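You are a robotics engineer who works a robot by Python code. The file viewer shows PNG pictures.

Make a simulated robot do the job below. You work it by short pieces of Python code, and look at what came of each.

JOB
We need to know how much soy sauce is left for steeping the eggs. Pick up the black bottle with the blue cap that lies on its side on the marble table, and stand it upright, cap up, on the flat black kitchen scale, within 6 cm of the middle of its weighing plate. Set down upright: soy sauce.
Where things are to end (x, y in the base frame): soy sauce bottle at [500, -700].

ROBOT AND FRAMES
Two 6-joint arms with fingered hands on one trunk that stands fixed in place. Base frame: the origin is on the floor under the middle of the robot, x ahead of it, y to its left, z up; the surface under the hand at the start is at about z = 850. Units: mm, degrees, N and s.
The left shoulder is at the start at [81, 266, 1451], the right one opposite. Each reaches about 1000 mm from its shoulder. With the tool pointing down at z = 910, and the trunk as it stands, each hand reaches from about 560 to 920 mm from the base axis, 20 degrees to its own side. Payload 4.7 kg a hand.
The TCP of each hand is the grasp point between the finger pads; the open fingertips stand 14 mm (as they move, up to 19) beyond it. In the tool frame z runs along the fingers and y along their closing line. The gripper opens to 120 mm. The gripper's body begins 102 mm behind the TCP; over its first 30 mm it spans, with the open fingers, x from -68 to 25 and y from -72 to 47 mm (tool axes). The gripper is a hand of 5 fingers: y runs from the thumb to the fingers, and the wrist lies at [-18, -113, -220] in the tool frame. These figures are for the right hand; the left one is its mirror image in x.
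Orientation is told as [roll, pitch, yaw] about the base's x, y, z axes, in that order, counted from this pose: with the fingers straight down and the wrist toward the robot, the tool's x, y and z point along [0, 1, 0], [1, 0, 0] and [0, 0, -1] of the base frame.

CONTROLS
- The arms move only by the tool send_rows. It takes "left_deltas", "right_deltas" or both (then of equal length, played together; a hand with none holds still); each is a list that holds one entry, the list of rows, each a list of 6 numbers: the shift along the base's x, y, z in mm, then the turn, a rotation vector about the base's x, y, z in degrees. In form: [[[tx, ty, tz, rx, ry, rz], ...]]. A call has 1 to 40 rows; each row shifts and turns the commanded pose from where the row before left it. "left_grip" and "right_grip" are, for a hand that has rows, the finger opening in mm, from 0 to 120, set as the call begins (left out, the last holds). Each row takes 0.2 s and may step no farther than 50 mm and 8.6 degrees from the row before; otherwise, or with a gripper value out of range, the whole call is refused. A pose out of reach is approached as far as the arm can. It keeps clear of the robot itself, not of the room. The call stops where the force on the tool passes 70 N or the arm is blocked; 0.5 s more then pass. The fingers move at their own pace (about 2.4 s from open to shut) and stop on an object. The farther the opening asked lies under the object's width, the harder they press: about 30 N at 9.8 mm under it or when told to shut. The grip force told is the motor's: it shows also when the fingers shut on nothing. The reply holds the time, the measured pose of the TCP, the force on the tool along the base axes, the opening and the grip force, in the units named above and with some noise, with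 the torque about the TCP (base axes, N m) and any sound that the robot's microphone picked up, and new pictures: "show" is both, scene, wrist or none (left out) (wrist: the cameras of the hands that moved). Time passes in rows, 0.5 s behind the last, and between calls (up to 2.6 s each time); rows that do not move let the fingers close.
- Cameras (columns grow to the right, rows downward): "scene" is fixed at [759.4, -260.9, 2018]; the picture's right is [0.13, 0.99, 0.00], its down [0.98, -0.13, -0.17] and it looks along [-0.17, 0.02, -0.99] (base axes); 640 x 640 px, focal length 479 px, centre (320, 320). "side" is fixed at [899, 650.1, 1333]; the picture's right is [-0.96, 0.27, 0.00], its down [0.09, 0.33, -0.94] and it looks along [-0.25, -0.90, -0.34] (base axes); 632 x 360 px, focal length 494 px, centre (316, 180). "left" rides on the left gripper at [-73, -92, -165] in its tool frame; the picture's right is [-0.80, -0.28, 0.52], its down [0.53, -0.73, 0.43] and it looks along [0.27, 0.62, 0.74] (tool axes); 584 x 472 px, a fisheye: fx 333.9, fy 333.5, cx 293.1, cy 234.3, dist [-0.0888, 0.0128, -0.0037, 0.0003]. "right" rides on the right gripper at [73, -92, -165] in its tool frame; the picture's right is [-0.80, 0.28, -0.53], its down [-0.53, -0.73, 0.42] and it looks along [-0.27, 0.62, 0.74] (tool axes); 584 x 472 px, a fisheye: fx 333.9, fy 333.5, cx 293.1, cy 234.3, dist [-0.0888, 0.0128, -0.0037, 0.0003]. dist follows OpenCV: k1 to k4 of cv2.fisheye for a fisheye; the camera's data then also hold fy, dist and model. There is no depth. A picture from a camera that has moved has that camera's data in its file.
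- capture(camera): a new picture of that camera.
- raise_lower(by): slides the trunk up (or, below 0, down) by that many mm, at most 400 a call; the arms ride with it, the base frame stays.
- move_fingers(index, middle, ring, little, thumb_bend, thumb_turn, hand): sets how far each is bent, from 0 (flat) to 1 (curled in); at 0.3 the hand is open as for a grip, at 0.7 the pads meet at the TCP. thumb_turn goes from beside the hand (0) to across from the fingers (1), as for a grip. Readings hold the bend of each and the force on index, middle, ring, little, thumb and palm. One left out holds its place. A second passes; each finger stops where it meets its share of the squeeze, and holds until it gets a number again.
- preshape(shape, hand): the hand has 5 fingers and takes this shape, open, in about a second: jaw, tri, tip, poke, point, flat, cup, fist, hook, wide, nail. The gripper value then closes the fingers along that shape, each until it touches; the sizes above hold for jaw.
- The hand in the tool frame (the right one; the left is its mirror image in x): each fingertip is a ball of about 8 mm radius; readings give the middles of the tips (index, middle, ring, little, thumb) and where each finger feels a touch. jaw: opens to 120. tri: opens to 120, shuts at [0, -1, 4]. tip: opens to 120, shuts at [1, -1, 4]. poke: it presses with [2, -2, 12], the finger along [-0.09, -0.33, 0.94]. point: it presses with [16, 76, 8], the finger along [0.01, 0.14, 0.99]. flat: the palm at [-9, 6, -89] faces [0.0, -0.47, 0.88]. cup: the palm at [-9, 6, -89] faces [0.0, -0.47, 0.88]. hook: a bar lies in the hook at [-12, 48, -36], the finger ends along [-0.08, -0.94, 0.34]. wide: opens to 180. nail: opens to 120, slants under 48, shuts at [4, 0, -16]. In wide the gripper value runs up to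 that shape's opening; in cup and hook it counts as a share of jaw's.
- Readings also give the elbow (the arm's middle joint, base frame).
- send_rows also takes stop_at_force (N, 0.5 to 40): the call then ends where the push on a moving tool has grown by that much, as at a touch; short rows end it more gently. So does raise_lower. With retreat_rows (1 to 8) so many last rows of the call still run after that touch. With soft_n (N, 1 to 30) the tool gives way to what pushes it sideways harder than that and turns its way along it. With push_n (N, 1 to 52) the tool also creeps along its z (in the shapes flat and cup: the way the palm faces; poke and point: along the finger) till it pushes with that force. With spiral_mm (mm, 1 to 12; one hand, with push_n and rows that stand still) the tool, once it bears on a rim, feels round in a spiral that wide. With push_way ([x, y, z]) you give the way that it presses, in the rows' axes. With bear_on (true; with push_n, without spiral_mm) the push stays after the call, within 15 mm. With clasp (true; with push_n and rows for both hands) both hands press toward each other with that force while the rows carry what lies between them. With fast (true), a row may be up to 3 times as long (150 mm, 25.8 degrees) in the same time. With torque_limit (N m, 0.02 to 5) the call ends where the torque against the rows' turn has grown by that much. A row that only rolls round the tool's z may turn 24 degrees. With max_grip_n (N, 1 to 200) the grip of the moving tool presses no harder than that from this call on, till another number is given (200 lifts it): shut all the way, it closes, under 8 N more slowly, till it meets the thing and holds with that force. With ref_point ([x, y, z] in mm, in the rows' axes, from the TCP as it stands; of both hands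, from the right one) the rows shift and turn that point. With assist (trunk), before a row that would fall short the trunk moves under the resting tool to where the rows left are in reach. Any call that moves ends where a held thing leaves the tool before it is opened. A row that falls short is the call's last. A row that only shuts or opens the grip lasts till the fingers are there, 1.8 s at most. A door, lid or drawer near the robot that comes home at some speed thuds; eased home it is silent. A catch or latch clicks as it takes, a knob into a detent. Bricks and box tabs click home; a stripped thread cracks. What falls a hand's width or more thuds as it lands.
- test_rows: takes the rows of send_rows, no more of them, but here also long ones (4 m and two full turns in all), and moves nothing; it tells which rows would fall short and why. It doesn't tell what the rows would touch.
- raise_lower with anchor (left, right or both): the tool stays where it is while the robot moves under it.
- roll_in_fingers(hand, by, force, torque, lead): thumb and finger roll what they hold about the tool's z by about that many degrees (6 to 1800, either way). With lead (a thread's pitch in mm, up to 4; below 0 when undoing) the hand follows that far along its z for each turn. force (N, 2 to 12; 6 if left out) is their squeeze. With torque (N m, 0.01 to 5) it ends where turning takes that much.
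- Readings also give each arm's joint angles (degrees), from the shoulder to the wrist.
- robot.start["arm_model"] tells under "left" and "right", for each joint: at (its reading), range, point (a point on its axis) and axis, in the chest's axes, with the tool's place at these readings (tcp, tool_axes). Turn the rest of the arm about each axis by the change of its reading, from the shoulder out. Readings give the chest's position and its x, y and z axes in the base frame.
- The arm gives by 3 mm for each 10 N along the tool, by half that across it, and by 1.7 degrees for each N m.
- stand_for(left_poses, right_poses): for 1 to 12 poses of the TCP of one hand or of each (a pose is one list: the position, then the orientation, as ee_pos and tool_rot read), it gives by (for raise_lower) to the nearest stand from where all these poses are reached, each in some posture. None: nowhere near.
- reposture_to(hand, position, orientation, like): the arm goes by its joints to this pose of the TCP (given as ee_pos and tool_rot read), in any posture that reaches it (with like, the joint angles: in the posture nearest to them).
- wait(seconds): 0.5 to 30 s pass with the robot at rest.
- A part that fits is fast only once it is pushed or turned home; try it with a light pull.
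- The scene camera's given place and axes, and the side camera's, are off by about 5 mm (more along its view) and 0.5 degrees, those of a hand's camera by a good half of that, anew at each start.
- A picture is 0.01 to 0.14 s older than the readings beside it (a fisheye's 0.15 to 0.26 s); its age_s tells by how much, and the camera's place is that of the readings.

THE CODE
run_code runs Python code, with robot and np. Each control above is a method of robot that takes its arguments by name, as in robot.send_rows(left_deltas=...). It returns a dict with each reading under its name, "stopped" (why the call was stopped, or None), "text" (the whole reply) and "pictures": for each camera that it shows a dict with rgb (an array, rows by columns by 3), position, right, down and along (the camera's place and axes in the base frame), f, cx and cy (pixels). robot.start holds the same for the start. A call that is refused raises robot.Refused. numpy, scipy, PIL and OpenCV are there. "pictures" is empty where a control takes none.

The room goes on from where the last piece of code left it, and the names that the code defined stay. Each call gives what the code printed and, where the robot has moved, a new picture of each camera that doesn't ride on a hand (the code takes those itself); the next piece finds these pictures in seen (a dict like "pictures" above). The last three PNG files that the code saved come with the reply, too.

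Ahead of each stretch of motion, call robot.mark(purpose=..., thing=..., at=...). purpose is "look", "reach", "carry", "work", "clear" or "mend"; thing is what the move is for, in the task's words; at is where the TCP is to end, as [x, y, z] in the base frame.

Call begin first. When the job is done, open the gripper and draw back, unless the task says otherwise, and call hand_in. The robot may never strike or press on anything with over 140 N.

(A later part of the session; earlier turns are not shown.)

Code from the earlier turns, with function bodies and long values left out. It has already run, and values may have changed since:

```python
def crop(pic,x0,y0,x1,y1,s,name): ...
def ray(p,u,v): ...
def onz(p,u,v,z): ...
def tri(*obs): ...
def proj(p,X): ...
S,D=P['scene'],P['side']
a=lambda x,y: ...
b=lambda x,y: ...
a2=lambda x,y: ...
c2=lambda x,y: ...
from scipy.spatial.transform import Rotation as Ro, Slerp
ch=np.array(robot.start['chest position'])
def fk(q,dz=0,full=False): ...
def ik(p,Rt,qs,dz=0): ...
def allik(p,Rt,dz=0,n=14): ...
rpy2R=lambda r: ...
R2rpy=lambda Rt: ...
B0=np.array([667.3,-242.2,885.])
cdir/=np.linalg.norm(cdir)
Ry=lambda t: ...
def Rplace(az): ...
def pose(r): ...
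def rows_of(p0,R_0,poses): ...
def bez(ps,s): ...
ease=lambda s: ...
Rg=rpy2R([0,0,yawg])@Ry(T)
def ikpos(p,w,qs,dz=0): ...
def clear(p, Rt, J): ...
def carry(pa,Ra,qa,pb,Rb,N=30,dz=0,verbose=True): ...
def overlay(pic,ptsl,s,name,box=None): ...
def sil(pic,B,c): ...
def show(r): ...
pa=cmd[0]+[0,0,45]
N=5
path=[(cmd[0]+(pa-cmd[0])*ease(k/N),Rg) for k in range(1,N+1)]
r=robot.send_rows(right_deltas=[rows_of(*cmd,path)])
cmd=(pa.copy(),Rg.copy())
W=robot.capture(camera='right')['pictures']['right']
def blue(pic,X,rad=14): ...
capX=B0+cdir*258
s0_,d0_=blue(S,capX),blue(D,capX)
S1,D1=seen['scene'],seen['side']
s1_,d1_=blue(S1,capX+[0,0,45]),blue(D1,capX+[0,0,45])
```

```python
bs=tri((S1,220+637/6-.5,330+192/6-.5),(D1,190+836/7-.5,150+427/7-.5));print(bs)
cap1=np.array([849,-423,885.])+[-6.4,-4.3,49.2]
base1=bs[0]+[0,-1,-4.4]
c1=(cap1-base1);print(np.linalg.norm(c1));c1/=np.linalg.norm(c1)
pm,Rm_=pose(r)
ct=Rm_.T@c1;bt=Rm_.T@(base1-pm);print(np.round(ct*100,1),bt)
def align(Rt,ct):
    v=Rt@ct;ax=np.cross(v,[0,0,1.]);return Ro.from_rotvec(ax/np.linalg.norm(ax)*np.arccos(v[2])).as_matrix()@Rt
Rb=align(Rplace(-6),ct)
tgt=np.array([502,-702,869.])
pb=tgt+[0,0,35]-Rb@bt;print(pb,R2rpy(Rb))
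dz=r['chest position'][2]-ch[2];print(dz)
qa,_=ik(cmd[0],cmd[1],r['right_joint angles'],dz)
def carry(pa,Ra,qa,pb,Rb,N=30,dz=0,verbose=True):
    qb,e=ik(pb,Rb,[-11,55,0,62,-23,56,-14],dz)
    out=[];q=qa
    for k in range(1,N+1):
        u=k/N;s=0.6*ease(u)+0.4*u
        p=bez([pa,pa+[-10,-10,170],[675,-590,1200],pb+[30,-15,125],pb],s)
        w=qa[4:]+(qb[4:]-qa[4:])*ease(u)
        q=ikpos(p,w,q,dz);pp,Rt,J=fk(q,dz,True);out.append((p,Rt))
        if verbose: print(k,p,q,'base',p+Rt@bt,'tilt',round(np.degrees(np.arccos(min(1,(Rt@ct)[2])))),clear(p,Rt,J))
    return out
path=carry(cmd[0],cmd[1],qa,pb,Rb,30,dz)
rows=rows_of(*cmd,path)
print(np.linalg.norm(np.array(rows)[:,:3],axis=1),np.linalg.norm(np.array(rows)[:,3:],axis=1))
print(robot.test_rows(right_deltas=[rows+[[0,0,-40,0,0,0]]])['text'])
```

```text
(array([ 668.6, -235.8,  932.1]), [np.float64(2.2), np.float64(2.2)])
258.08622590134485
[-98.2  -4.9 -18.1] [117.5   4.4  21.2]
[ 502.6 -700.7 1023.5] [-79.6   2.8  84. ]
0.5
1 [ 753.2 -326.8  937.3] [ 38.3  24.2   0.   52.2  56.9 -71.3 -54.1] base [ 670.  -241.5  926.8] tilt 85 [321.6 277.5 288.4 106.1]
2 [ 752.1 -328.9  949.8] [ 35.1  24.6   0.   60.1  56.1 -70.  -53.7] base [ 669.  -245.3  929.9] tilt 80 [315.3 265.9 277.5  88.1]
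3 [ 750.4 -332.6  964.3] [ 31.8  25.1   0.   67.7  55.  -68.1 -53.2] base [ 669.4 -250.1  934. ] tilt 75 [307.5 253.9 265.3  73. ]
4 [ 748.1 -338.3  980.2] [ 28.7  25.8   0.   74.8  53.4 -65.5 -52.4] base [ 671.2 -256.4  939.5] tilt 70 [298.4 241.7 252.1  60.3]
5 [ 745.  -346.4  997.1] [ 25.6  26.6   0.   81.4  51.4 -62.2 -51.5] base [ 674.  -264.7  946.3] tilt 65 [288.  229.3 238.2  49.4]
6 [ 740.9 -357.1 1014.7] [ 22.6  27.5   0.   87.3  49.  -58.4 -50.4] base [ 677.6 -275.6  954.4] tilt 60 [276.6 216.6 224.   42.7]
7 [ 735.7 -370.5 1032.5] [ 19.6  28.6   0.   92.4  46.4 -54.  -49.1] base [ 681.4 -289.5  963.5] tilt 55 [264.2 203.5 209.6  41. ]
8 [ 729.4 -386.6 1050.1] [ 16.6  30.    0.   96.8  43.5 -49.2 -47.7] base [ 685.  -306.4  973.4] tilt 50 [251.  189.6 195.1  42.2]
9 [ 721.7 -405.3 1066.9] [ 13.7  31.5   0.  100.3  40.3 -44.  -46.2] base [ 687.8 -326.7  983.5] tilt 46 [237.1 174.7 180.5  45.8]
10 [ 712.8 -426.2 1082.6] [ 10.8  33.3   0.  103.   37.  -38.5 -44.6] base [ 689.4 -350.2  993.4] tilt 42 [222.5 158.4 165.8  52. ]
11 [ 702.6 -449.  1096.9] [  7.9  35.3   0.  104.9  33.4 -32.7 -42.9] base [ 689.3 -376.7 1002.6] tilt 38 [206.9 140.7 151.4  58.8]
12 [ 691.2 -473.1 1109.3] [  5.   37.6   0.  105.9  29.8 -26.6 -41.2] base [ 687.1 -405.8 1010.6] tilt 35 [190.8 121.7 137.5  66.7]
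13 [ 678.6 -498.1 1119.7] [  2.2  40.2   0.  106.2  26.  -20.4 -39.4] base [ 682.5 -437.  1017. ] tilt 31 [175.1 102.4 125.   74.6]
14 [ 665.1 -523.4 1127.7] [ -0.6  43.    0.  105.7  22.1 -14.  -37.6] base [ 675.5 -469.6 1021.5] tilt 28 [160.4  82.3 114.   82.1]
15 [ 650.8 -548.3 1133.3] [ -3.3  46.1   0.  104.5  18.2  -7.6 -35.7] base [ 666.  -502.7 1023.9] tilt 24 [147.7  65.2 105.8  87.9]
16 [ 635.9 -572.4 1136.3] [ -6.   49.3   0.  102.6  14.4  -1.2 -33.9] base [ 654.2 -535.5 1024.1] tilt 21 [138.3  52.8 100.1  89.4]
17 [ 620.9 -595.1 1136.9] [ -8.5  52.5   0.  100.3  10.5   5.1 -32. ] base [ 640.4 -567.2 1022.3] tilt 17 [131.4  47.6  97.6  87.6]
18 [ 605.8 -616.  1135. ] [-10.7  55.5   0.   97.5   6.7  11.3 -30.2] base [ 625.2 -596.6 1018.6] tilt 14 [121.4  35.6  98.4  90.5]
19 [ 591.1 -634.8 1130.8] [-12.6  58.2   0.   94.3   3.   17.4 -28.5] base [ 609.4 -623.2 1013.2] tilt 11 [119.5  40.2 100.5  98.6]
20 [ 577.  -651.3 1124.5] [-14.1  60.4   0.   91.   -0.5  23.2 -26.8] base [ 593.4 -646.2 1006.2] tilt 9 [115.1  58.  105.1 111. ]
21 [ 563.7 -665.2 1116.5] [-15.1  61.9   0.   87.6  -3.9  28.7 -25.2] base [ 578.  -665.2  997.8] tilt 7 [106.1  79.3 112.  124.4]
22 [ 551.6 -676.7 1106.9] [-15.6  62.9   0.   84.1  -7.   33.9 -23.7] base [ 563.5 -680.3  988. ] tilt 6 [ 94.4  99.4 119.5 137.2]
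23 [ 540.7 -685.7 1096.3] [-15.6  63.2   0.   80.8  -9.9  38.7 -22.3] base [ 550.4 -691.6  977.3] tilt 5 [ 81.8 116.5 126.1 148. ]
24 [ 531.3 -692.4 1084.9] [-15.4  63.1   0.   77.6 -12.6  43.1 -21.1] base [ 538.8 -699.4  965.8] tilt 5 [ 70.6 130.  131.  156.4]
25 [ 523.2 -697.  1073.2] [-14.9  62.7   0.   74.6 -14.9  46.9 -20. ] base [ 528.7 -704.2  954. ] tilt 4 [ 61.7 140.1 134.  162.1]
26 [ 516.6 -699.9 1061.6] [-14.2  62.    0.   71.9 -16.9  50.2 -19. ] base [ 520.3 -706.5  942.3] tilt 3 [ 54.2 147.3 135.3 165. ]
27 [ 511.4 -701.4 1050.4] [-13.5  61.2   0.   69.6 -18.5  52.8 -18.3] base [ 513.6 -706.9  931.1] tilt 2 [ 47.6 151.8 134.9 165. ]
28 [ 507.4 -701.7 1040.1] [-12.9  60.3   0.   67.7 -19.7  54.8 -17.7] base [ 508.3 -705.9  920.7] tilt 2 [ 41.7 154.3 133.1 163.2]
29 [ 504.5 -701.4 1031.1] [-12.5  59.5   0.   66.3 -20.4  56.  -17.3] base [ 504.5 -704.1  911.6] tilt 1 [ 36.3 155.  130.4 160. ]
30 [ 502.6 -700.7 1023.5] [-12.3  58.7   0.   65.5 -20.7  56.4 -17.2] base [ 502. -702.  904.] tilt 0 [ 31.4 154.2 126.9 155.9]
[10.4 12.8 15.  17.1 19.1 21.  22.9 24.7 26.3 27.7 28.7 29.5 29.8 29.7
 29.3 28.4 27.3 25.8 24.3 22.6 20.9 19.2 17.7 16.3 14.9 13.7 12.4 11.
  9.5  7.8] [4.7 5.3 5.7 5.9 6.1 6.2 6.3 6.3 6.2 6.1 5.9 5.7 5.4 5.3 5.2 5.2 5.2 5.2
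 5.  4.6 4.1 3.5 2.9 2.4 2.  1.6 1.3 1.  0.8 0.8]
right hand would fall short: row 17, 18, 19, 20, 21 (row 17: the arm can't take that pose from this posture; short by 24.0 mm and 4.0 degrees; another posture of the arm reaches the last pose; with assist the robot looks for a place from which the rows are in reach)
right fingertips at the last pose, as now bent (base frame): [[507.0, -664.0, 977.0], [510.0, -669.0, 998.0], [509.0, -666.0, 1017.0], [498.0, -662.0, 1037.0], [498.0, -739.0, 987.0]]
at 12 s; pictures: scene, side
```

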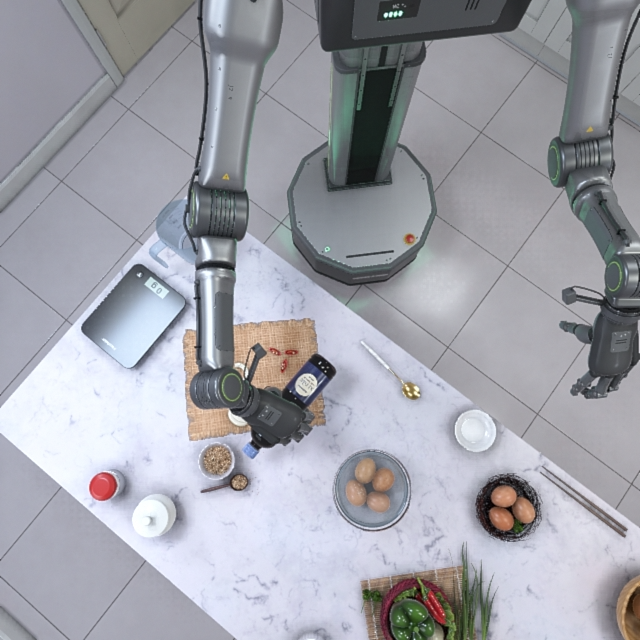

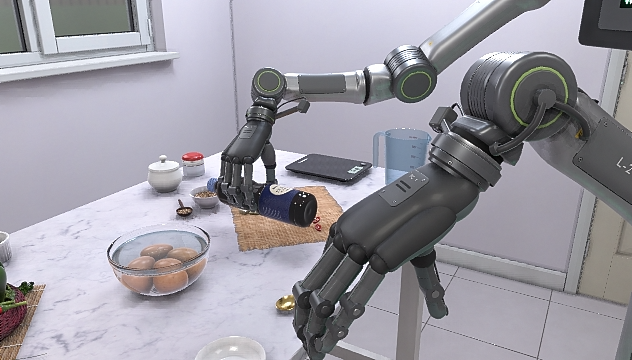

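```python
ch=np.array(r['chest position']);CA=np.array(r['chest axes']).T
qn=np.array(r['right_joint angles']);pf,Rf=fk(qn);print(r['chest position'],pf-pm,np.degrees(Ro.from_matrix(Rf@Rm_.T).as_rotvec()))
for zup in (60,100):
    qb,e=ik(pb+[10,-5,zup],Rb,[-11,55,0,62,-23,56,-14]);print(qb)
    for u in np.linspace(0,1,15):
        q=qn+(qb-qn)*u;p,Rt,J=fk(q,0,True)
        print(round(u,2),p,'base',p+Rt@bt,'cap',p+Rt@(bt+ct*268),clear(p,Rt,J))
qa,_=ik(cmd[0],cmd[1],qn)
for N in (24,25,26,27,28,29,30,31):
    path=carry(cmd[0],cmd[1],qa,pb,Rb,N,0,False);rows=rows_of(*cmd,path)
    qb,e=ik(pb,Rb,[-11,55,0,62,-23,56,-14])
    j6=np.array([qa[5]+(qb[5]-qa[5])*ease(k/N) for k in range(1,N+1)])
    print(N,np.sort(np.abs(j6))[:2],robot.test_rows(right_deltas=[rows+[[0,0,-40,0,0,0]]])['text'].split('\n')[0][:150])
```

```text
[7.2, -1.2, 1447.8] [-3.6  1.3  3.8] [-0.1 -0.2 -0. ]
[-15.5  65.5   0.   72.6 -14.5  51.9 -15.2]
0.0 [ 746.6 -322.8  934.1] base [ 665.1 -235.4  931.2] cap [ 845.6 -433.3  938.8] [317.3 285.1 293.5 110. ]
0.07 [ 751.4 -399.3  908.1] base [ 685.  -302.   887.8] cap [ 831.2 -521.8  934.2] [295.5 250.4 255.9  90.6]
0.14 [ 749.4 -477.9  892.9] base [ 698.5 -376.8  854.5] cap [ 809.8 -604.5  941.4] [274.3 217.4 220.8  74.7]
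0.21 [ 741.6 -554.6  889.2] base [ 705.3 -455.5  833.1] cap [ 783.6 -678.4  959.6] [250.9 188.9 190.1  62.5]
0.29 [ 729.1 -625.8  896.9] base [ 706.1 -533.4  824.6] cap [ 754.6 -740.9  987.1] [232.1 164.4 160.7  53.2]
0.36 [ 713.7 -688.1  914.5] base [ 702.  -606.1  828.4] cap [ 725.  -790.3 1021.7] [207.8 146.9 128.8  48.6]
0.43 [ 696.7 -738.9  940. ] base [ 694.3 -669.3  842.8] cap [ 696.4 -825.5 1060.6] [187.6 122.2 104.5  44. ]
0.5 [ 679.2 -776.2  970.3] base [ 684.3 -719.9  865. ] cap [ 669.8 -846.5 1100.8] [175.2 103.3  90.1  46.1]
0.57 [ 661.9 -799.1 1002.2] base [ 672.5 -755.7  891.3] cap [ 645.8 -853.7 1139.4] [169.6  94.4  87.2  58.2]
0.64 [ 644.6 -807.9 1032.3] base [ 658.8 -776.1  917.9] cap [ 624.1 -848.3 1173.7] [168.9  94.9  95.1  76.7]
0.71 [ 626.5 -803.6 1057.6] base [ 642.3 -781.6  941.1] cap [ 604.1 -832.2 1201.5] [167.1 102.  110.9  98.5]
0.79 [ 606.  -788.3 1075.9] base [ 621.5 -774.3  958.2] cap [ 584.4 -807.6 1221.5] [151.5 113.2 129.1 121.3]
0.86 [ 581.5 -764.7 1086.1] base [ 594.2 -756.9  967.5] cap [ 563.5 -776.9 1233. ] [123.3 126.9 138.9 144.3]
0.93 [ 550.9 -736.1 1088.2] base [ 558.3 -733.1  968.9] cap [ 539.9 -742.5 1236.1] [ 94.1 142.8 148.6 167.7]
1.0 [ 512.6 -705.7 1083.5] base [ 512. -707.  964.] cap [ 512. -707. 1232.] [ 83.8 161.3 160.2 190.4]
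[-18.9  71.    0.   77.5  -8.2  49.  -15.9]
0.0 [ 746.6 -322.8  934.1] base [ 665.1 -235.4  931.2] cap [ 845.6 -433.3  938.8] [317.3 285.1 293.5 110. ]
0.07 [ 749.8 -402.8  909.5] base [ 683.4 -305.5  889.4] cap [ 829.5 -525.3  935.5] [293.  247.9 254.4  90.1]
0.14 [ 745.8 -484.4  896.1] base [ 694.9 -383.3  857.9] cap [ 806.2 -611.2  944.3] [269.9 212.9 218.7  75. ]
0.21 [ 735.8 -563.8  894.5] base [ 699.6 -464.5  838.7] cap [ 777.9 -687.9  964.5] [246.  182.7 188.2  64.4]
0.29 [ 721.3 -637.2  904.6] base [ 698.2 -544.6  832.7] cap [ 746.9 -752.7  994.5] [226.9 158.  157.2  58.3]
0.36 [ 704.  -701.3  925.1] base [ 692.1 -618.9  839.2] cap [ 715.5 -803.8 1031.9] [200.4 138.9 128.4  56.9]
0.43 [ 685.5 -753.2  953.7] base [ 682.9 -683.3  856.7] cap [ 685.5 -840.2 1074. ] [183.1 112.8 109.4  56.2]
0.5 [ 667.1 -791.   987.4] base [ 671.7 -734.6  882.2] cap [ 658.1 -861.6 1117.8] [175.4  98.  102.   65.9]
0.57 [ 649.5 -813.9 1022.9] base [ 659.5 -770.5  912. ] cap [ 634.  -868.6 1160.1] [175.5  95.3 106.2  83.4]
0.64 [ 632.7 -822.  1056.7] base [ 646.2 -790.3  942.2] cap [ 612.9 -862.3 1198.2] [180.4 102.1 119.5 104.9]
0.71 [ 615.8 -816.3 1085.6] base [ 630.9 -794.5  969.1] cap [ 594.1 -844.7 1229.8] [181.7 114.4 138.4 127.7]
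0.79 [ 597.3 -798.9 1107.4] base [ 612.1 -785.1  989.6] cap [ 576.3 -817.8 1253.2] [169.9 128.7 156.5 150.2]
0.86 [ 575.2 -772.5 1120.8] base [ 587.4 -764.9 1002.2] cap [ 557.8 -784.2 1267.8] [148.1 143.6 167.  172.7]
0.93 [ 547.6 -740.3 1125.8] base [ 554.7 -737.5 1006.5] cap [ 536.9 -746.4 1273.8] [128.6 158.9 177.1 194.7]
1.0 [ 512.6 -705.7 1123.5] base [ 512. -707. 1004.] cap [ 512. -707. 1272.] [121.4 175.  187.4 214.5]
24 [0.3 7.7] every row is in reach
25 [3.8 3.9] every row is in reach
26 [0.3 7. ] right hand would fall short: row 15 (row 15: the arm can't take that pose from this posture; short by 28.0 mm and 5.0 degrees; another posture of the 
27 [2.9 4.2] right hand would fall short: row 15 (row 15: the arm can't take that pose from this posture; short by 11.0 mm and 2.0 degrees; another posture of the 
28 [0.9 5.9] right hand would fall short: row 16 (row 16: the arm can't take that pose from this posture; short by 24.0 mm and 5.0 degrees; another posture of the 
29 [2.2 4.4] right hand would fall short: row 16 (row 16: the arm can't take that pose from this posture; short by 7.0 mm and 1.0 degrees; another posture of the a
30 [1.3 5. ] right hand would fall short: row 17 (row 17: the arm can't take that pose from this posture; short by 21.0 mm and 4.0 degrees; another posture of the 
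31 [1.6 4.6] every row is in reach
at 12 s; pictures: scene, side
```

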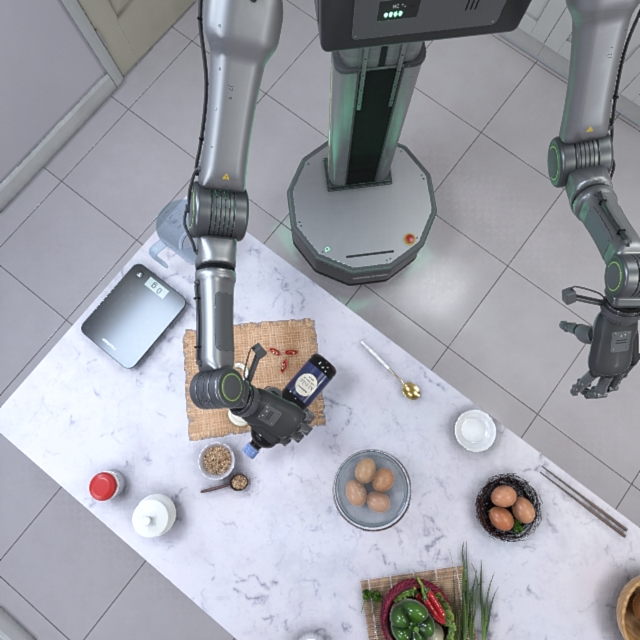

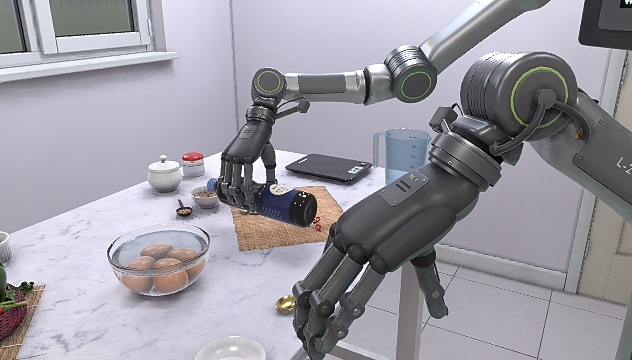

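```python
def carry2(N,delta):
    qb,e=ik(pb,Rb,[-11,55,0,62,-23,56,-14])
    out=[];q=qa;pa=cmd[0]
    for k in range(1,N+1):
        u=k/N;s=0.6*ease(u)+0.4*u
        p=bez([pa,pa+[-10,-10,175],[680,-595,1210],pb+[30,-15,135],pb],s)
        w=qa[4:]+(qb[4:]-qa[4:])*ease(u)
        q=ikpos(p,w,q);pp,Rt,J=fk(q,0,True)
        e_=1e-3;dq=q.copy();dq[5]+=1;a6=Ro.from_matrix(fk(dq)[1]@Rt.T).as_rotvec();dq=q.copy();dq[4]+=1;a5=Ro.from_matrix(fk(dq)[1]@Rt.T).as_rotvec()
        ax=np.cross(a5,a6);ax/=np.linalg.norm(ax)
        Rd=Ro.from_rotvec(ax*np.radians(delta)*np.sin(np.pi*u)**2).as_matrix()
        out.append((J[5]+Rd@(p-J[5]),Rd@Rt))
    return out
import time;t0=time.time()
for delta in (-3,-2,-1.5,-1,-.5,0,.5,1,1.5,2,3):
    res=[]
    for N in (25,26,27,28,29,30):
        rows=rows_of(*cmd,carry2(N,delta))
        tx=robot.test_rows(right_deltas=[rows])['text']
        res.append('ok' if tx.startswith('every') else 'X'+tx.split('short by ')[1].split(' ')[0])
    print(delta,res,round(time.time()-t0))
```

```text
-3 ['X19.0', 'X30.0', 'X16.0', 'X26.0', 'X6.0', 'X24.0'] 5
-2 ['X19.0', 'X30.0', 'X16.0', 'X27.0', 'X7.0', 'X25.0'] 9
-1.5 ['X17.0', 'X30.0', 'X15.0', 'X26.0', 'X8.0', 'X24.0'] 13
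-1 ['X16.0', 'ok', 'X9.0', 'X24.0', 'X7.0', 'X23.0'] 18
-0.5 ['ok', 'ok', 'ok', 'ok', 'ok', 'ok'] 22
0 ['X16.0', 'X30.0', 'X11.0', 'X24.0', 'ok', 'X21.0'] 27
0.5 ['X17.0', 'X29.0', 'X15.0', 'X25.0', 'X9.0', 'X23.0'] 32
1 ['X18.0', 'X29.0', 'X16.0', 'X25.0', 'X7.0', 'X23.0'] 38
1.5 ['X18.0', 'X29.0', 'X16.0', 'X25.0', 'X7.0', 'X25.0'] 43
2 ['X18.0', 'X29.0', 'X16.0', 'X25.0', 'X7.0', 'X23.0'] 49
3 ['X18.0', 'X27.0', 'X15.0', 'X23.0', 'X6.0', 'X15.0'] 54
at 12 s; pictures: scene, side
```

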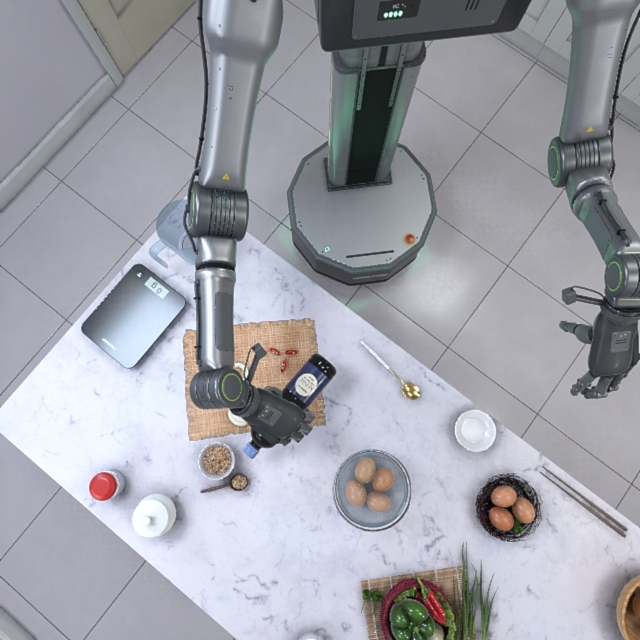

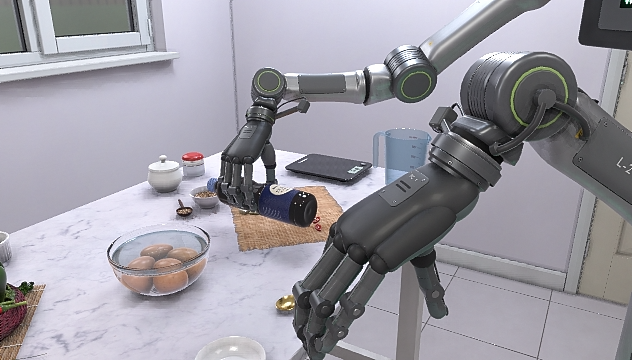

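```python
jug=np.array([[327+62*np.cos(t),-517+62*np.sin(t),z] for t in np.linspace(0,6.3,40) for z in (950,1003)]+[[385,-602,z] for z in (900,950,998)]+[[370,-580,1000],[289,-457,1003]])
def segd(a_,b_):
    t=np.clip((jug-a_)@(b_-a_)/((b_-a_)@(b_-a_)),0,1);return np.linalg.norm(jug-a_-t[:,None]*(b_-a_),axis=1).min()
for az in (-120,-130,-140,-150,-160,-165):
    Rx=align(Rplace(az),ct);px=tgt-Rx@bt
    q,e=ik(px,Rx,[20,25,0,60,-55,-95,10]);p,Rt,J=fk(q,0,True)
    print(az,round(e,1),q,'elb',J[3],'j5',J[4],'wr',J[5],'d elbow',round(segd(J[3],J[3]+1e-3)),'d fore',round(segd(J[3],J[4])),round(segd(J[4],J[5])),clear(p,Rt,J)[:3])
p,Rt,J=fk(qn,0,True)
overlay(D1,list(J[3:]),4,'a.png',(220,10,480,170))
overlay(S1,list(J[3:]),4,'b.png',(150,150,330,450))
print([(np.asarray(j)-D1['position'])@D1['along']/D1['f']/4 for j in J[3:]],[(np.asarray(j)-S1['position'])@S1['along']/S1['f']/4 for j in J[3:]])
```

```text
-120 0.0 [ 10.9  25.1   0.   79.8 -54.7 -82.1   1.6] elb [ 187.7 -443.  1075. ] j5 [ 292.2 -458.7 1047.5] wr [ 513.8 -462.9 1051.5] d elbow 120 d fore 45 45 [74.  91.9 76.8]
-130 0.0 [ 16.7  25.    0.   71.2 -55.2 -89.7   5.3] elb [ 231.  -438.2 1088. ] j5 [ 333.8 -457.1 1056.3] wr [ 555.2 -468.6 1051.5] d elbow 105 d fore 53 53 [ 76.3 126.7 108.1]
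-140 0.0 [ 23.   25.5   0.   60.5 -54.4 -96.1  10.1] elb [ 275.6 -435.5 1108.4] j5 [ 375.1 -459.2 1070.3] wr [ 594.9 -481.4 1051.5] d elbow 108 d fore 69 69 [ 75.3 160.2 138.4]
-150 0.0 [  30.2   26.4    0.    46.7  -52.1 -100.7   16.7] elb [ 323.4 -432.9 1138.4] j5 [ 416.9 -463.4 1091.1] wr [ 631.8 -500.9 1051.5] d elbow 137 d fore 98 98 [ 77.  192.2 167.6]
-160 0.0 [  41.3   27.5    0.    23.2  -48.3 -100.5   27.6] elb [ 388.2 -424.  1194.1] j5 [ 467.1 -464.1 1130.1] wr [ 664.8 -526.4 1051.5] d elbow 197 d fore 154 154 [ 82.9 222.4 194.4]
-165 8.8 [ 47.5  28.2   0.    9.8 -46.  -98.1  33.8] elb [ 419.3 -418.  1230.5] j5 [ 487.9 -462.1 1157.8] wr [ 671.2 -536.6 1057.8] d elbow 239 d fore 189 189 [ 80.9 229.3 199.4]
[np.float64(0.5765218821907437), np.float64(0.5771392519816827), np.float64(0.5553101169602214), np.float64(0.5475470240784968)] [np.float64(0.4673420228161282), np.float64(0.4722748965819646), np.float64(0.4502767538452263), np.float64(0.4713106254024573)]
at 12 s; pictures: a.png, b.png
```

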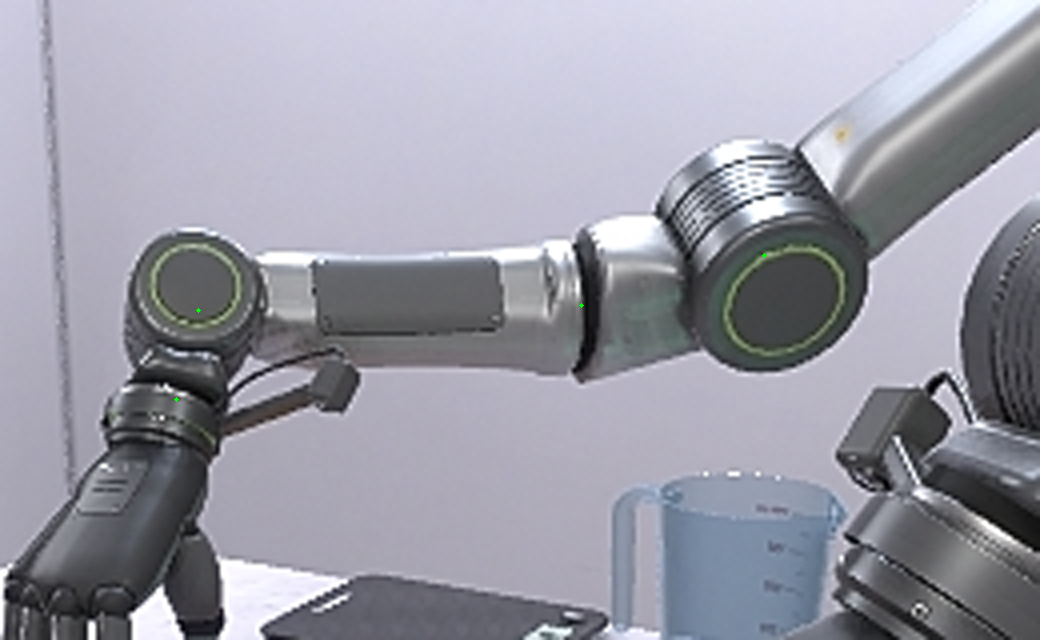

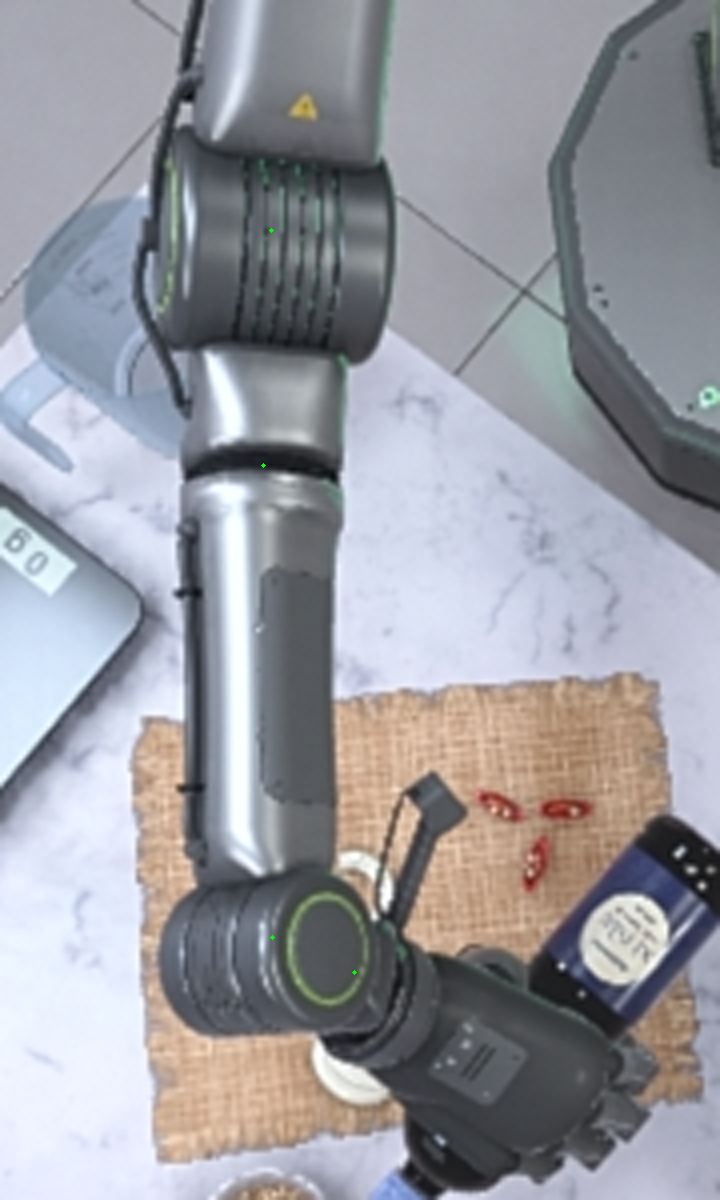

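```python
Rb=align(Rplace(-149),ct);pb=tgt+[0,0,30]-Rb@bt
qb,e=ik(pb,Rb,[28,26,0,50,-52,-100,16]);print(pb,qb,e)
N=28
sl=Slerp([0,1],Ro.from_matrix([cmd[1],Rb]))
wt=np.array([-18,-113,-220.])
wa=cmd[0]+cmd[1]@wt;wb=pb+Rb@wt
path=[];q=qa
for k in range(1,N+1):
    u=k/N;s=0.75*ease(u)+0.25*u
    Rt=sl(ease(u)).as_matrix()
    w=bez([wa,wa+[-10,-10,70],wb+[10,10,90],wb],s);p=w-Rt@wt
    q,e=ik(p,Rt,q);pp,_,J=fk(q,0,True);path.append((p,Rt))
    tilt=np.arccos(min(1,(Rt@ct)[2]))
    print(k,p,q,round(e,1),'base',p+Rt@bt,'low',round((p+Rt@bt)[2]-33*np.sin(tilt)),'cap',p+Rt@(bt+268*ct),'tilt',round(np.degrees(tilt)),clear(p,Rt,J)[:3],round(min(segd(J[3],J[4]),segd(J[4],J[5]))))
rows=rows_of(*cmd,path)
print(np.linalg.norm(np.array(rows)[:,:3],axis=1),np.linalg.norm(np.array(rows)[:,3:],axis=1))
back=-Rb[:,2]
print(robot.test_rows(right_deltas=[rows+[[0,0,-36,0,0,0],[*(back*60+[0,0,20]),0,0,0],[*(back*60+[0,0,80]),0,0,0]]])['text'])
```

```text
[ 502.4 -703.4 1018.5] [  28.2   27.5    0.    55.3  -52.3 -103.5   10.8] 7.1615129545763504e-12
1 [ 753.9 -327.8  928.6] [ 40.7  24.    0.   46.6  56.7 -72.2 -53. ] 0.0 base [ 672.8 -240.   925.6] low 893 cap [ 852.3 -438.9  933.4] tilt 88 [322.4 288.5 297.7] 186
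2 [ 754.4 -333.   929.8] [ 40.5  24.2   0.   47.5  55.4 -72.2 -51.7] 0.0 base [ 674.6 -244.1  925.3] low 892 cap [ 851.1 -445.4  936.4] tilt 88 [320.5 289.5 298.4] 185
3 [ 755.  -341.4  930.5] [ 40.3  24.4   0.   48.6  53.2 -72.2 -49.7] 0.0 base [ 677.4 -250.8  923.6] low 891 cap [ 849.1 -455.8  940. ] tilt 87 [317.6 290.7 299.1] 184
4 [ 755.5 -352.8  930.7] [ 39.9  24.6   0.   49.8  50.4 -72.1 -47.3] 0.0 base [ 680.8 -260.1  920.7] low 888 cap [ 846.  -469.8  944.3] tilt 85 [313.4 291.9 299.6] 183
5 [ 755.6 -367.3  930.8] [ 39.6  24.9   0.   51.2  46.8 -72.1 -44.5] 0.0 base [ 684.4 -272.3  916.6] low 884 cap [ 841.5 -486.9  949.5] tilt 83 [308.1 292.8 299.9] 181
6 [ 754.7 -384.6  930.7] [ 39.2  25.3   0.   52.6  42.7 -72.3 -41.3] 0.0 base [ 687.9 -287.3  911.6] low 879 cap [ 835.2 -506.8  955.7] tilt 81 [301.6 293.1 299.6] 179
7 [ 752.6 -404.5  930.7] [ 38.7  25.6   0.   54.1  38.1 -72.6 -38. ] 0.0 base [ 690.7 -305.4  905.8] low 874 cap [ 826.9 -529.   963. ] tilt 78 [294.  292.6 298.3] 177
8 [ 748.9 -426.9  931. ] [ 38.1  26.    0.   55.5  33.  -73.1 -34.4] 0.0 base [ 692.4 -326.4  899.6] low 868 cap [ 816.4 -552.8  971.6] tilt 74 [285.3 291.2 296. ] 174
9 [ 743.3 -451.3  931.9] [ 37.5  26.4   0.   56.9  27.6 -74.  -30.9] 0.0 base [ 692.6 -350.1  893.3] low 862 cap [ 803.5 -577.6  981.5] tilt 71 [275.7 288.5 292.4] 171
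10 [ 735.6 -477.1  933.6] [ 36.8  26.7   0.   58.3  21.9 -75.  -27.3] 0.0 base [ 691.1 -376.3  887.3] low 857 cap [ 788.2 -602.7  992.9] tilt 67 [264.8 284.7 287.5] 168
11 [ 725.7 -503.8  936.3] [ 36.1  27.1   0.   59.5  16.1 -76.3 -23.9] 0.0 base [ 687.5 -404.5  881.9] low 853 cap [ 770.6 -627.2 1005.6] tilt 63 [253.  279.7 281.2] 164
12 [ 713.8 -530.8  940. ] [ 35.3  27.4   0.   60.6  10.1 -77.9 -20.6] 0.0 base [ 681.7 -434.1  877.4] low 849 cap [ 750.9 -650.5 1019.5] tilt 58 [241.1 273.7 274.2] 160
13 [ 699.8 -557.3  944.7] [ 34.5  27.8   0.   61.6   4.2 -79.6 -17.4] 0.0 base [ 673.7 -464.6  874. ] low 848 cap [ 729.6 -671.8 1034.4] tilt 53 [229.4 266.9 266.5] 156
14 [ 684.  -582.7  950.6] [ 33.6  28.1   0.   62.3  -1.8 -81.4 -14.4] 0.0 base [ 663.5 -495.1  871.9] low 847 cap [ 707.  -690.6 1050.1] tilt 48 [217.9 259.4 258.3] 152
15 [ 666.9 -606.4  957.4] [ 32.8  28.3   0.   62.9  -7.6 -83.4 -11.6] 0.0 base [ 651.5 -525.   871.2] low 849 cap [ 683.6 -706.2 1066. ] tilt 43 [205.3 251.4 249.8] 148
16 [ 648.7 -627.9  964.9] [ 32.   28.5   0.   63.2 -13.3 -85.5  -9. ] 0.0 base [ 637.8 -553.6  871.9] low 851 cap [ 660.  -718.5 1082. ] tilt 38 [188.8 243.4 241.2] 143
17 [ 630.  -646.7  972.8] [ 31.2  28.6   0.   63.3 -18.8 -87.6  -6.5] 0.0 base [ 622.8 -580.3  873.7] low 856 cap [ 636.8 -727.2 1097.4] tilt 33 [172.6 235.4 232.5] 138
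18 [ 611.3 -662.6  980.9] [ 30.5  28.7   0.   63.2 -24.  -89.7  -4.2] 0.0 base [ 607.1 -604.5  876.6] low 861 cap [ 614.6 -732.6 1111.9] tilt 29 [157.2 227.9 223.9] 133
19 [ 593.1 -675.5  988.9] [ 29.9  28.7   0.   62.9 -29.  -91.8  -2. ] 0.0 base [ 591.1 -626.   880.2] low 867 cap [ 593.7 -734.7 1125.1] tilt 24 [143.1 220.6 215.7] 129
20 [ 575.7 -685.6  996.4] [ 29.3  28.6   0.   62.4 -33.5 -93.9   0.1] 0.0 base [ 575.3 -644.5  884.2] low 873 cap [ 574.6 -734.  1136.8] tilt 20 [130.3 213.7 207.9] 124
21 [ 559.7 -692.9 1003.2] [ 28.9  28.5   0.   61.6 -37.7 -95.9   2. ] 0.0 base [ 560.2 -660.   888.3] low 880 cap [ 557.5 -731.1 1146.7] tilt 15 [118.8 207.7 200.6] 119
22 [ 545.2 -697.9 1009.1] [ 28.6  28.4   0.   60.7 -41.5 -97.8   3.9] 0.0 base [ 546.2 -672.6  892.3] low 886 cap [ 542.7 -726.6 1154.8] tilt 12 [108.6 202.6 194. ] 115
23 [ 532.7 -701.  1013.9] [ 28.4  28.2   0.   59.8 -44.7 -99.5   5.5] 0.0 base [ 533.7 -682.4  895.8] low 891 cap [ 530.3 -721.1 1161. ] tilt 8 [ 99.8 198.5 188.1] 111
24 [ 522.2 -702.6 1017.4] [  28.2   28.1    0.    58.7  -47.4 -100.9    7. ] 0.0 base [ 522.9 -689.9  898.6] low 895 cap [ 520.2 -715.3 1165.4] tilt 5 [ 92.4 195.2 183. ] 107
25 [ 513.8 -703.2 1019.7] [  28.2   27.9    0.    57.7  -49.5 -102.1    8.3] 0.0 base [ 514.2 -695.3  900.4] low 899 cap [ 512.4 -709.9 1168. ] tilt 3 [ 86.4 192.8 178.9] 105
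26 [ 507.7 -703.3 1020.6] [  28.2   27.7    0.    56.7  -51.1 -103.     9.4] 0.0 base [ 507.7 -698.9  901.2] low 900 cap [ 506.8 -705.6 1169.1] tilt 1 [ 81.9 191.2 175.6] 103
27 [ 503.8 -703.3 1020.2] [  28.2   27.6    0.    55.9  -52.  -103.5   10.3] 0.0 base [ 503.6 -701.1  900.7] low 901 cap [ 503.3 -702.8 1168.7] tilt 0 [ 79.1 190.2 173.2] 101
28 [ 502.4 -703.4 1018.5] [  28.2   27.5    0.    55.3  -52.3 -103.5   10.8] 0.0 base [ 502. -702.  899.] low 899 cap [ 502. -702. 1167.] tilt 0 [ 78.  189.9 171.8] 100
[ 2.5  5.4  8.4 11.5 14.4 17.3 20.1 22.7 25.  27.  28.6 29.7 30.4 30.5
 30.  29.1 27.7 25.9 23.8 21.4 18.9 16.4 13.8 11.2  8.7  6.2  3.9  2.3] [0.5 1.4 2.2 3.  3.6 4.3 4.8 5.3 5.7 6.1 6.3 6.5 6.7 6.7 6.7 6.7 6.5 6.3
 6.1 5.7 5.3 4.8 4.3 3.6 3.  2.2 1.4 0.5]
every row is in reach
right fingertips at the last pose, as now bent (base frame): [[617.0, -676.0, 1097.0], [611.0, -673.0, 1118.0], [614.0, -675.0, 1138.0], [625.0, -672.0, 1158.0], [578.0, -610.0, 1108.0]]
at 12 s; pictures: scene, side
```

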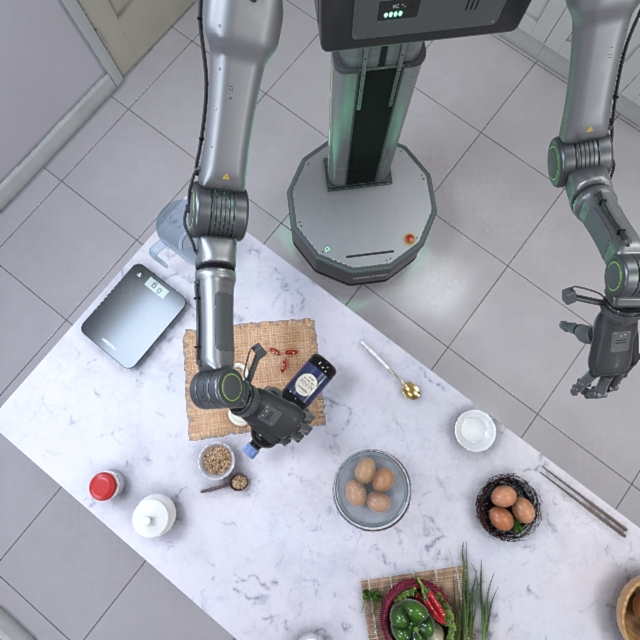

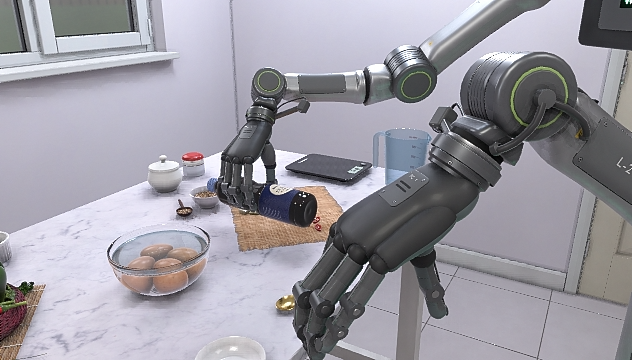

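```python
N=28
path=[];q=qa;pa=cmd[0];lows=[];cl=[];es=[]
for k in range(1,N+1):
    u=k/N;s=0.6*ease(u)+0.4*u
    Rt=sl(ease(u)).as_matrix()
    p=bez([pa,pa+[-5,-15,105],[690,-600,1085],pb+[35,0,60],pb],s)
    q,e=ik(p,Rt,q);pp,_,J=fk(q,0,True);path.append((p,Rt))
    tilt=np.arccos(min(1,(Rt@ct)[2]));low=(p+Rt@bt)[2]-33*np.sin(tilt)
    c_=[*clear(p,Rt,J)[:3],min(segd(J[3],J[4]),segd(J[4],J[5]))-45]
    lows.append(low);cl.append(min(c_));es.append(e)
    print(k,p,q,'base',p+Rt@bt,'low',round(low),'tilt',round(np.degrees(tilt)),np.array(c_))
rows=rows_of(*cmd,path)
print(np.linalg.norm(np.array(rows)[:,:3],axis=1).max())
tx=robot.test_rows(right_deltas=[rows+[[0,0,-36,0,0,0]]])['text'];print(tx)
if tx.startswith('every') and min(lows)>895 and min(cl)>45 and max(es)<1:
    r=robot.send_rows(right_deltas=[rows]);show(r);cmd=(pb.copy(),Rb.copy())
    W2=robot.capture(camera='right')['pictures']['right']
    pm2,Rm2=pose(r)
    overlay(W2,sil(W2,pm2+Rm2@bt,Rm2@ct),2,'a.png')
```

```text
1 [ 753.4 -327.2  933.9] [ 40.5  24.2   0.   47.9  56.5 -72.8 -52.1] base [ 672.4 -239.4  930.8] low 898 tilt 88 [321.9 290.2 299.5 140. ]
2 [ 752.7 -330.   942.2] [ 39.9  24.4   0.   50.9  54.9 -73.9 -49.3] base [ 672.9 -241.1  937.7] low 905 tilt 88 [319.4 293.8 302.6 137.9]
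3 [ 751.3 -334.8  951.9] [ 39.2  24.7   0.   54.4  52.4 -75.2 -45.7] base [ 673.7 -244.2  945. ] low 912 tilt 87 [315.9 298.3 306.3 135.4]
4 [ 749.3 -342.1  962.4] [ 38.6  25.    0.   58.3  49.3 -76.8 -41.7] base [ 674.5 -249.4  952.4] low 919 tilt 85 [311.2 303.3 310.3 132.5]
5 [ 746.4 -352.2  973.5] [ 37.9  25.4   0.   62.2  45.6 -78.7 -37.5] base [ 675.2 -257.2  959.4] low 927 tilt 83 [305.2 308.5 313.8 129.7]
6 [ 742.3 -365.3  985. ] [ 37.4  25.9   0.   66.   41.5 -81.  -33.4] base [ 675.5 -268.   965.9] low 933 tilt 81 [296.6 313.4 316.2 127.2]
7 [ 737.  -381.5  996.5] [ 36.9  26.4   0.   69.6  37.2 -83.6 -29.5] base [ 675.1 -282.3  971.6] low 939 tilt 78 [285.8 317.4 317.5 125.4]
8 [ 730.3 -400.6 1007.6] [ 36.5  27.1   0.   72.8  32.6 -86.5 -26. ] base [ 673.9 -300.   976.2] low 944 tilt 74 [274.  320.1 318.2 124.1]
9 [ 722.1 -422.3 1018.3] [ 36.1  27.7   0.   75.6  27.8 -89.4 -23.1] base [ 671.5 -321.1  979.7] low 949 tilt 71 [261.6 321.1 318.  123.2]
10 [ 712.3 -446.1 1028.1] [ 35.6  28.4   0.   77.9  22.8 -92.3 -20.7] base [ 667.8 -345.3  981.8] low 952 tilt 67 [248.8 320.  316.5 122.4]
11 [ 701.  -471.5 1037. ] [ 35.1  29.    0.   79.9  17.6 -95.1 -18.7] base [ 662.7 -372.2  982.6] low 953 tilt 63 [236.1 316.7 313.7 121.4]
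12 [ 688.1 -497.8 1044.7] [ 34.5  29.6   0.   81.3  12.1 -97.6 -17.3] base [ 656.1 -401.2  982.1] low 954 tilt 58 [223.2 311.  309.2 120.1]
13 [ 674.  -524.3 1051.1] [ 33.8  30.1   0.   82.4   6.4 -99.7 -16.1] base [ 647.9 -431.6  980.4] low 954 tilt 53 [210.5 303.1 303.1 118.3]
14 [ 658.8 -550.4 1056.1] [  33.    30.5    0.    82.9    0.6 -101.3  -15.2] base [ 638.3 -462.8  977.4] low 953 tilt 48 [198.7 293.1 295.4 115.9]
15 [ 642.8 -575.3 1059.7] [  32.    30.7    0.    82.9   -5.3 -102.5  -14.3] base [ 627.4 -493.9  973.5] low 951 tilt 43 [188.  281.  285.9 112.9]
16 [ 626.4 -598.6 1061.8] [  31.1   30.9    0.    82.4  -11.2 -103.3  -13.4] base [ 615.4 -524.4  968.7] low 948 tilt 38 [177.2 267.9 274.9 109.3]
17 [ 609.8 -619.8 1062.4] [  30.1   30.9    0.    81.4  -17.1 -103.7  -12.2] base [ 602.6 -553.4  963.3] low 945 tilt 33 [167.  254.3 262.9 105.5]
18 [ 593.6 -638.6 1061.7] [  29.3   30.7    0.    79.9  -22.7 -103.8  -10.7] base [ 589.4 -580.5  957.4] low 942 tilt 29 [152.1 241.  250.4 101.4]
19 [ 578.  -654.8 1059.8] [  28.5   30.5    0.    78.   -28.  -103.7   -8.9] base [ 576.  -605.3  951. ] low 938 tilt 24 [138.3 228.7 237.8  97.5]
20 [ 563.4 -668.3 1056.8] [  27.9   30.2    0.    75.6  -33.  -103.6   -6.7] base [ 563.1 -627.2  944.5] low 934 tilt 20 [125.8 218.  225.6  92.7]
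21 [ 550.2 -679.2 1052.8] [  27.5   29.9    0.    72.8  -37.4 -103.5   -4.2] base [ 550.7 -646.3  937.9] low 929 tilt 15 [114.8 208.9 214.3  85.9]
22 [ 538.5 -687.7 1048.1] [  27.3   29.4    0.    69.8  -41.4 -103.5   -1.5] base [ 539.5 -662.3  931.3] low 925 tilt 12 [105.2 201.7 204.2  79.2]
23 [ 528.5 -693.9 1043. ] [  27.4   29.     0.    66.6  -44.7 -103.5    1.2] base [ 529.5 -675.3  924.9] low 920 tilt 8 [ 97.3 196.9 195.5  72.8]
24 [ 520.2 -698.2 1037.6] [  27.6   28.6    0.    63.4  -47.5 -103.5    3.9] base [ 520.9 -685.5  918.7] low 916 tilt 5 [ 90.9 193.9 188.4  67.4]
25 [ 513.6 -701.  1032.2] [  27.9   28.2    0.    60.4  -49.6 -103.6    6.4] base [ 514.  -693.1  912.9] low 911 tilt 3 [ 86.1 192.4 182.8  63.1]
26 [ 508.5 -702.5 1027. ] [  28.2   27.9    0.    57.8  -51.1 -103.6    8.5] base [ 508.5 -698.2  907.6] low 907 tilt 1 [ 82.7 191.7 178.4  59.9]
27 [ 504.9 -703.2 1022.4] [  28.3   27.7    0.    56.   -52.  -103.6   10.1] base [ 504.6 -701.1  902.9] low 903 tilt 0 [ 80.1 191.1 174.9  57.3]
28 [ 502.4 -703.4 1018.5] [  28.2   27.5    0.    55.3  -52.3 -103.5   10.8] base [ 502. -702.  899.] low 899 tilt 0 [ 78.  189.9 171.8  54.9]
30.71382651642061
every row is in reach
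right fingertips at the last pose, as now bent (base frame): [[515.0, -736.0, 976.0], [509.0, -733.0, 997.0], [512.0, -735.0, 1016.0], [524.0, -732.0, 1037.0], [477.0, -670.0, 986.0]]
None {'t': 18.2, 'right_ee_pos': [500.2, -703.2, 1021.9], 'right_tool_rot': [-79.6, 2.9, -58.8], 'right_ft_force': [0.0, 0.3, -8.5], 'right_wrist_torque': [0.01, 0.0, 0.01], 'right_gripper_width': 48.3, 'right_grasp_force': 30.2, 'right_shape': 'jaw', 'right_bend': [0.51, 0.55, 0.54, 0.55, 0.55, 1.0], 'right_finger forces': [14.3, 8.1, 2.8, 3.2, 26.6, 0.0], 'right_fingertips': [[6.8, 36.5, 5.1], [-13.2, 30.6, 4.9], [-33.8, 32.2, 0.5], [-51.4, 33.4, -15.4], [0.1, -38.2, 3.4]], 'right_touch': [[8.7, 32.3, 4.3], [-11.1, 26.8, 4.1], [-33.1, 27.1, -1.9], [-49.6, 29.0, -14.1], [2.0, -32.9, 1.9]], 'right_joint angles': [26.8, 27.6, 0.0, 59.0, -52.6, -104.8, 9.1], 'right_elbow': [297.7, -446.5, 1131.1], "right joints allow a turn about the tool's z of": [40.0, -90.0]}
at 18 s; pictures: scene, side, a.png
```

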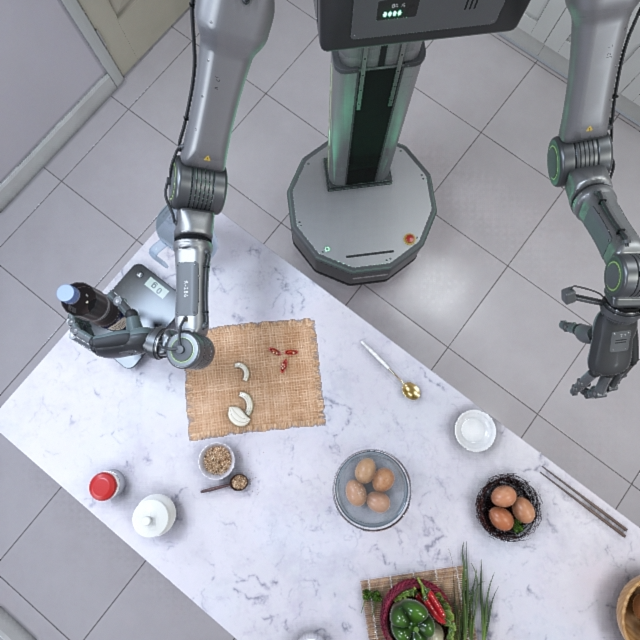

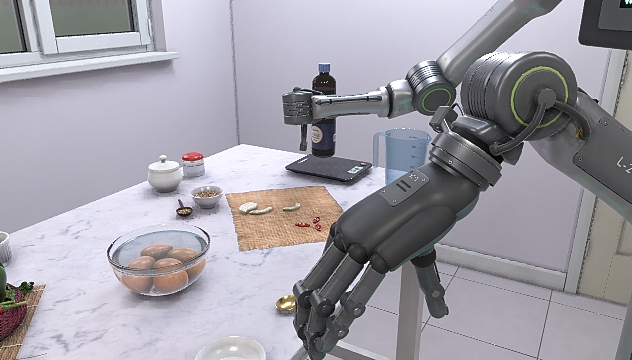

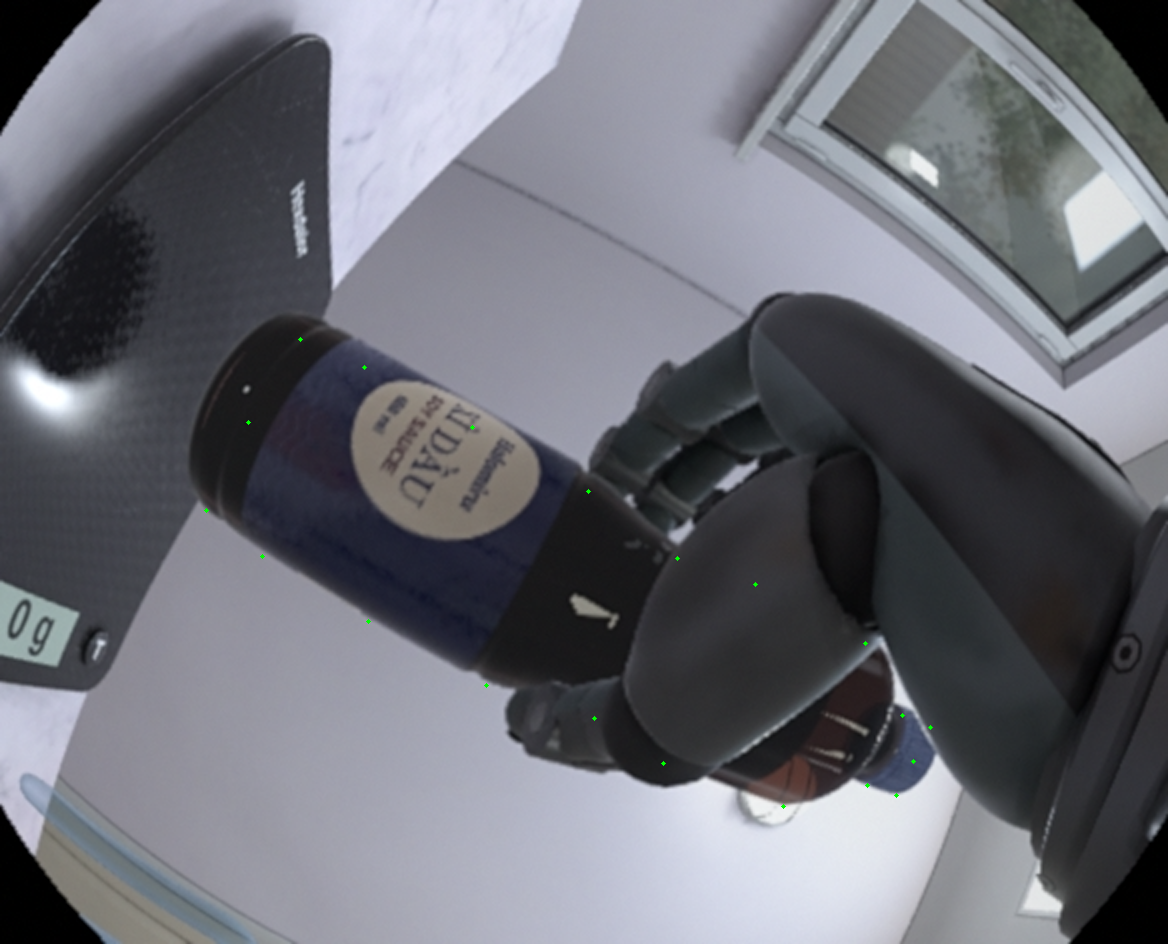

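```python
S2,D2=seen['scene'],seen['side']
Bn=pm2+Rm2@bt;cn=Rm2@ct;print(Bn,cn*100)
s2=blue(S2,Bn+cn*262);d2=blue(D2,Bn+cn*260,10);print(s2,d2,tri((S2,*s2[:2]),(D2,*d2[:2])))
overlay(D2,sil(D2,Bn,np.array([0,0,1.])),7,'a.png',(275,50,435,195))
overlay(S2,sil(S2,Bn,np.array([0,0,1.])),7,'b.png',(45,255,195,375))
```

```text
[ 499.6 -701.7  902.4] [  0.2  -0.1 100. ]
(np.float64(66.32770270270271), np.float64(293.0945945945946), np.int64(296)) (np.float64(323.5), np.float64(66.88888888888889), np.int64(54)) (array([ 500.6, -699.8, 1154.4]), [np.float64(0.4), np.float64(0.4)])
at 18 s; pictures: a.png, b.png
```

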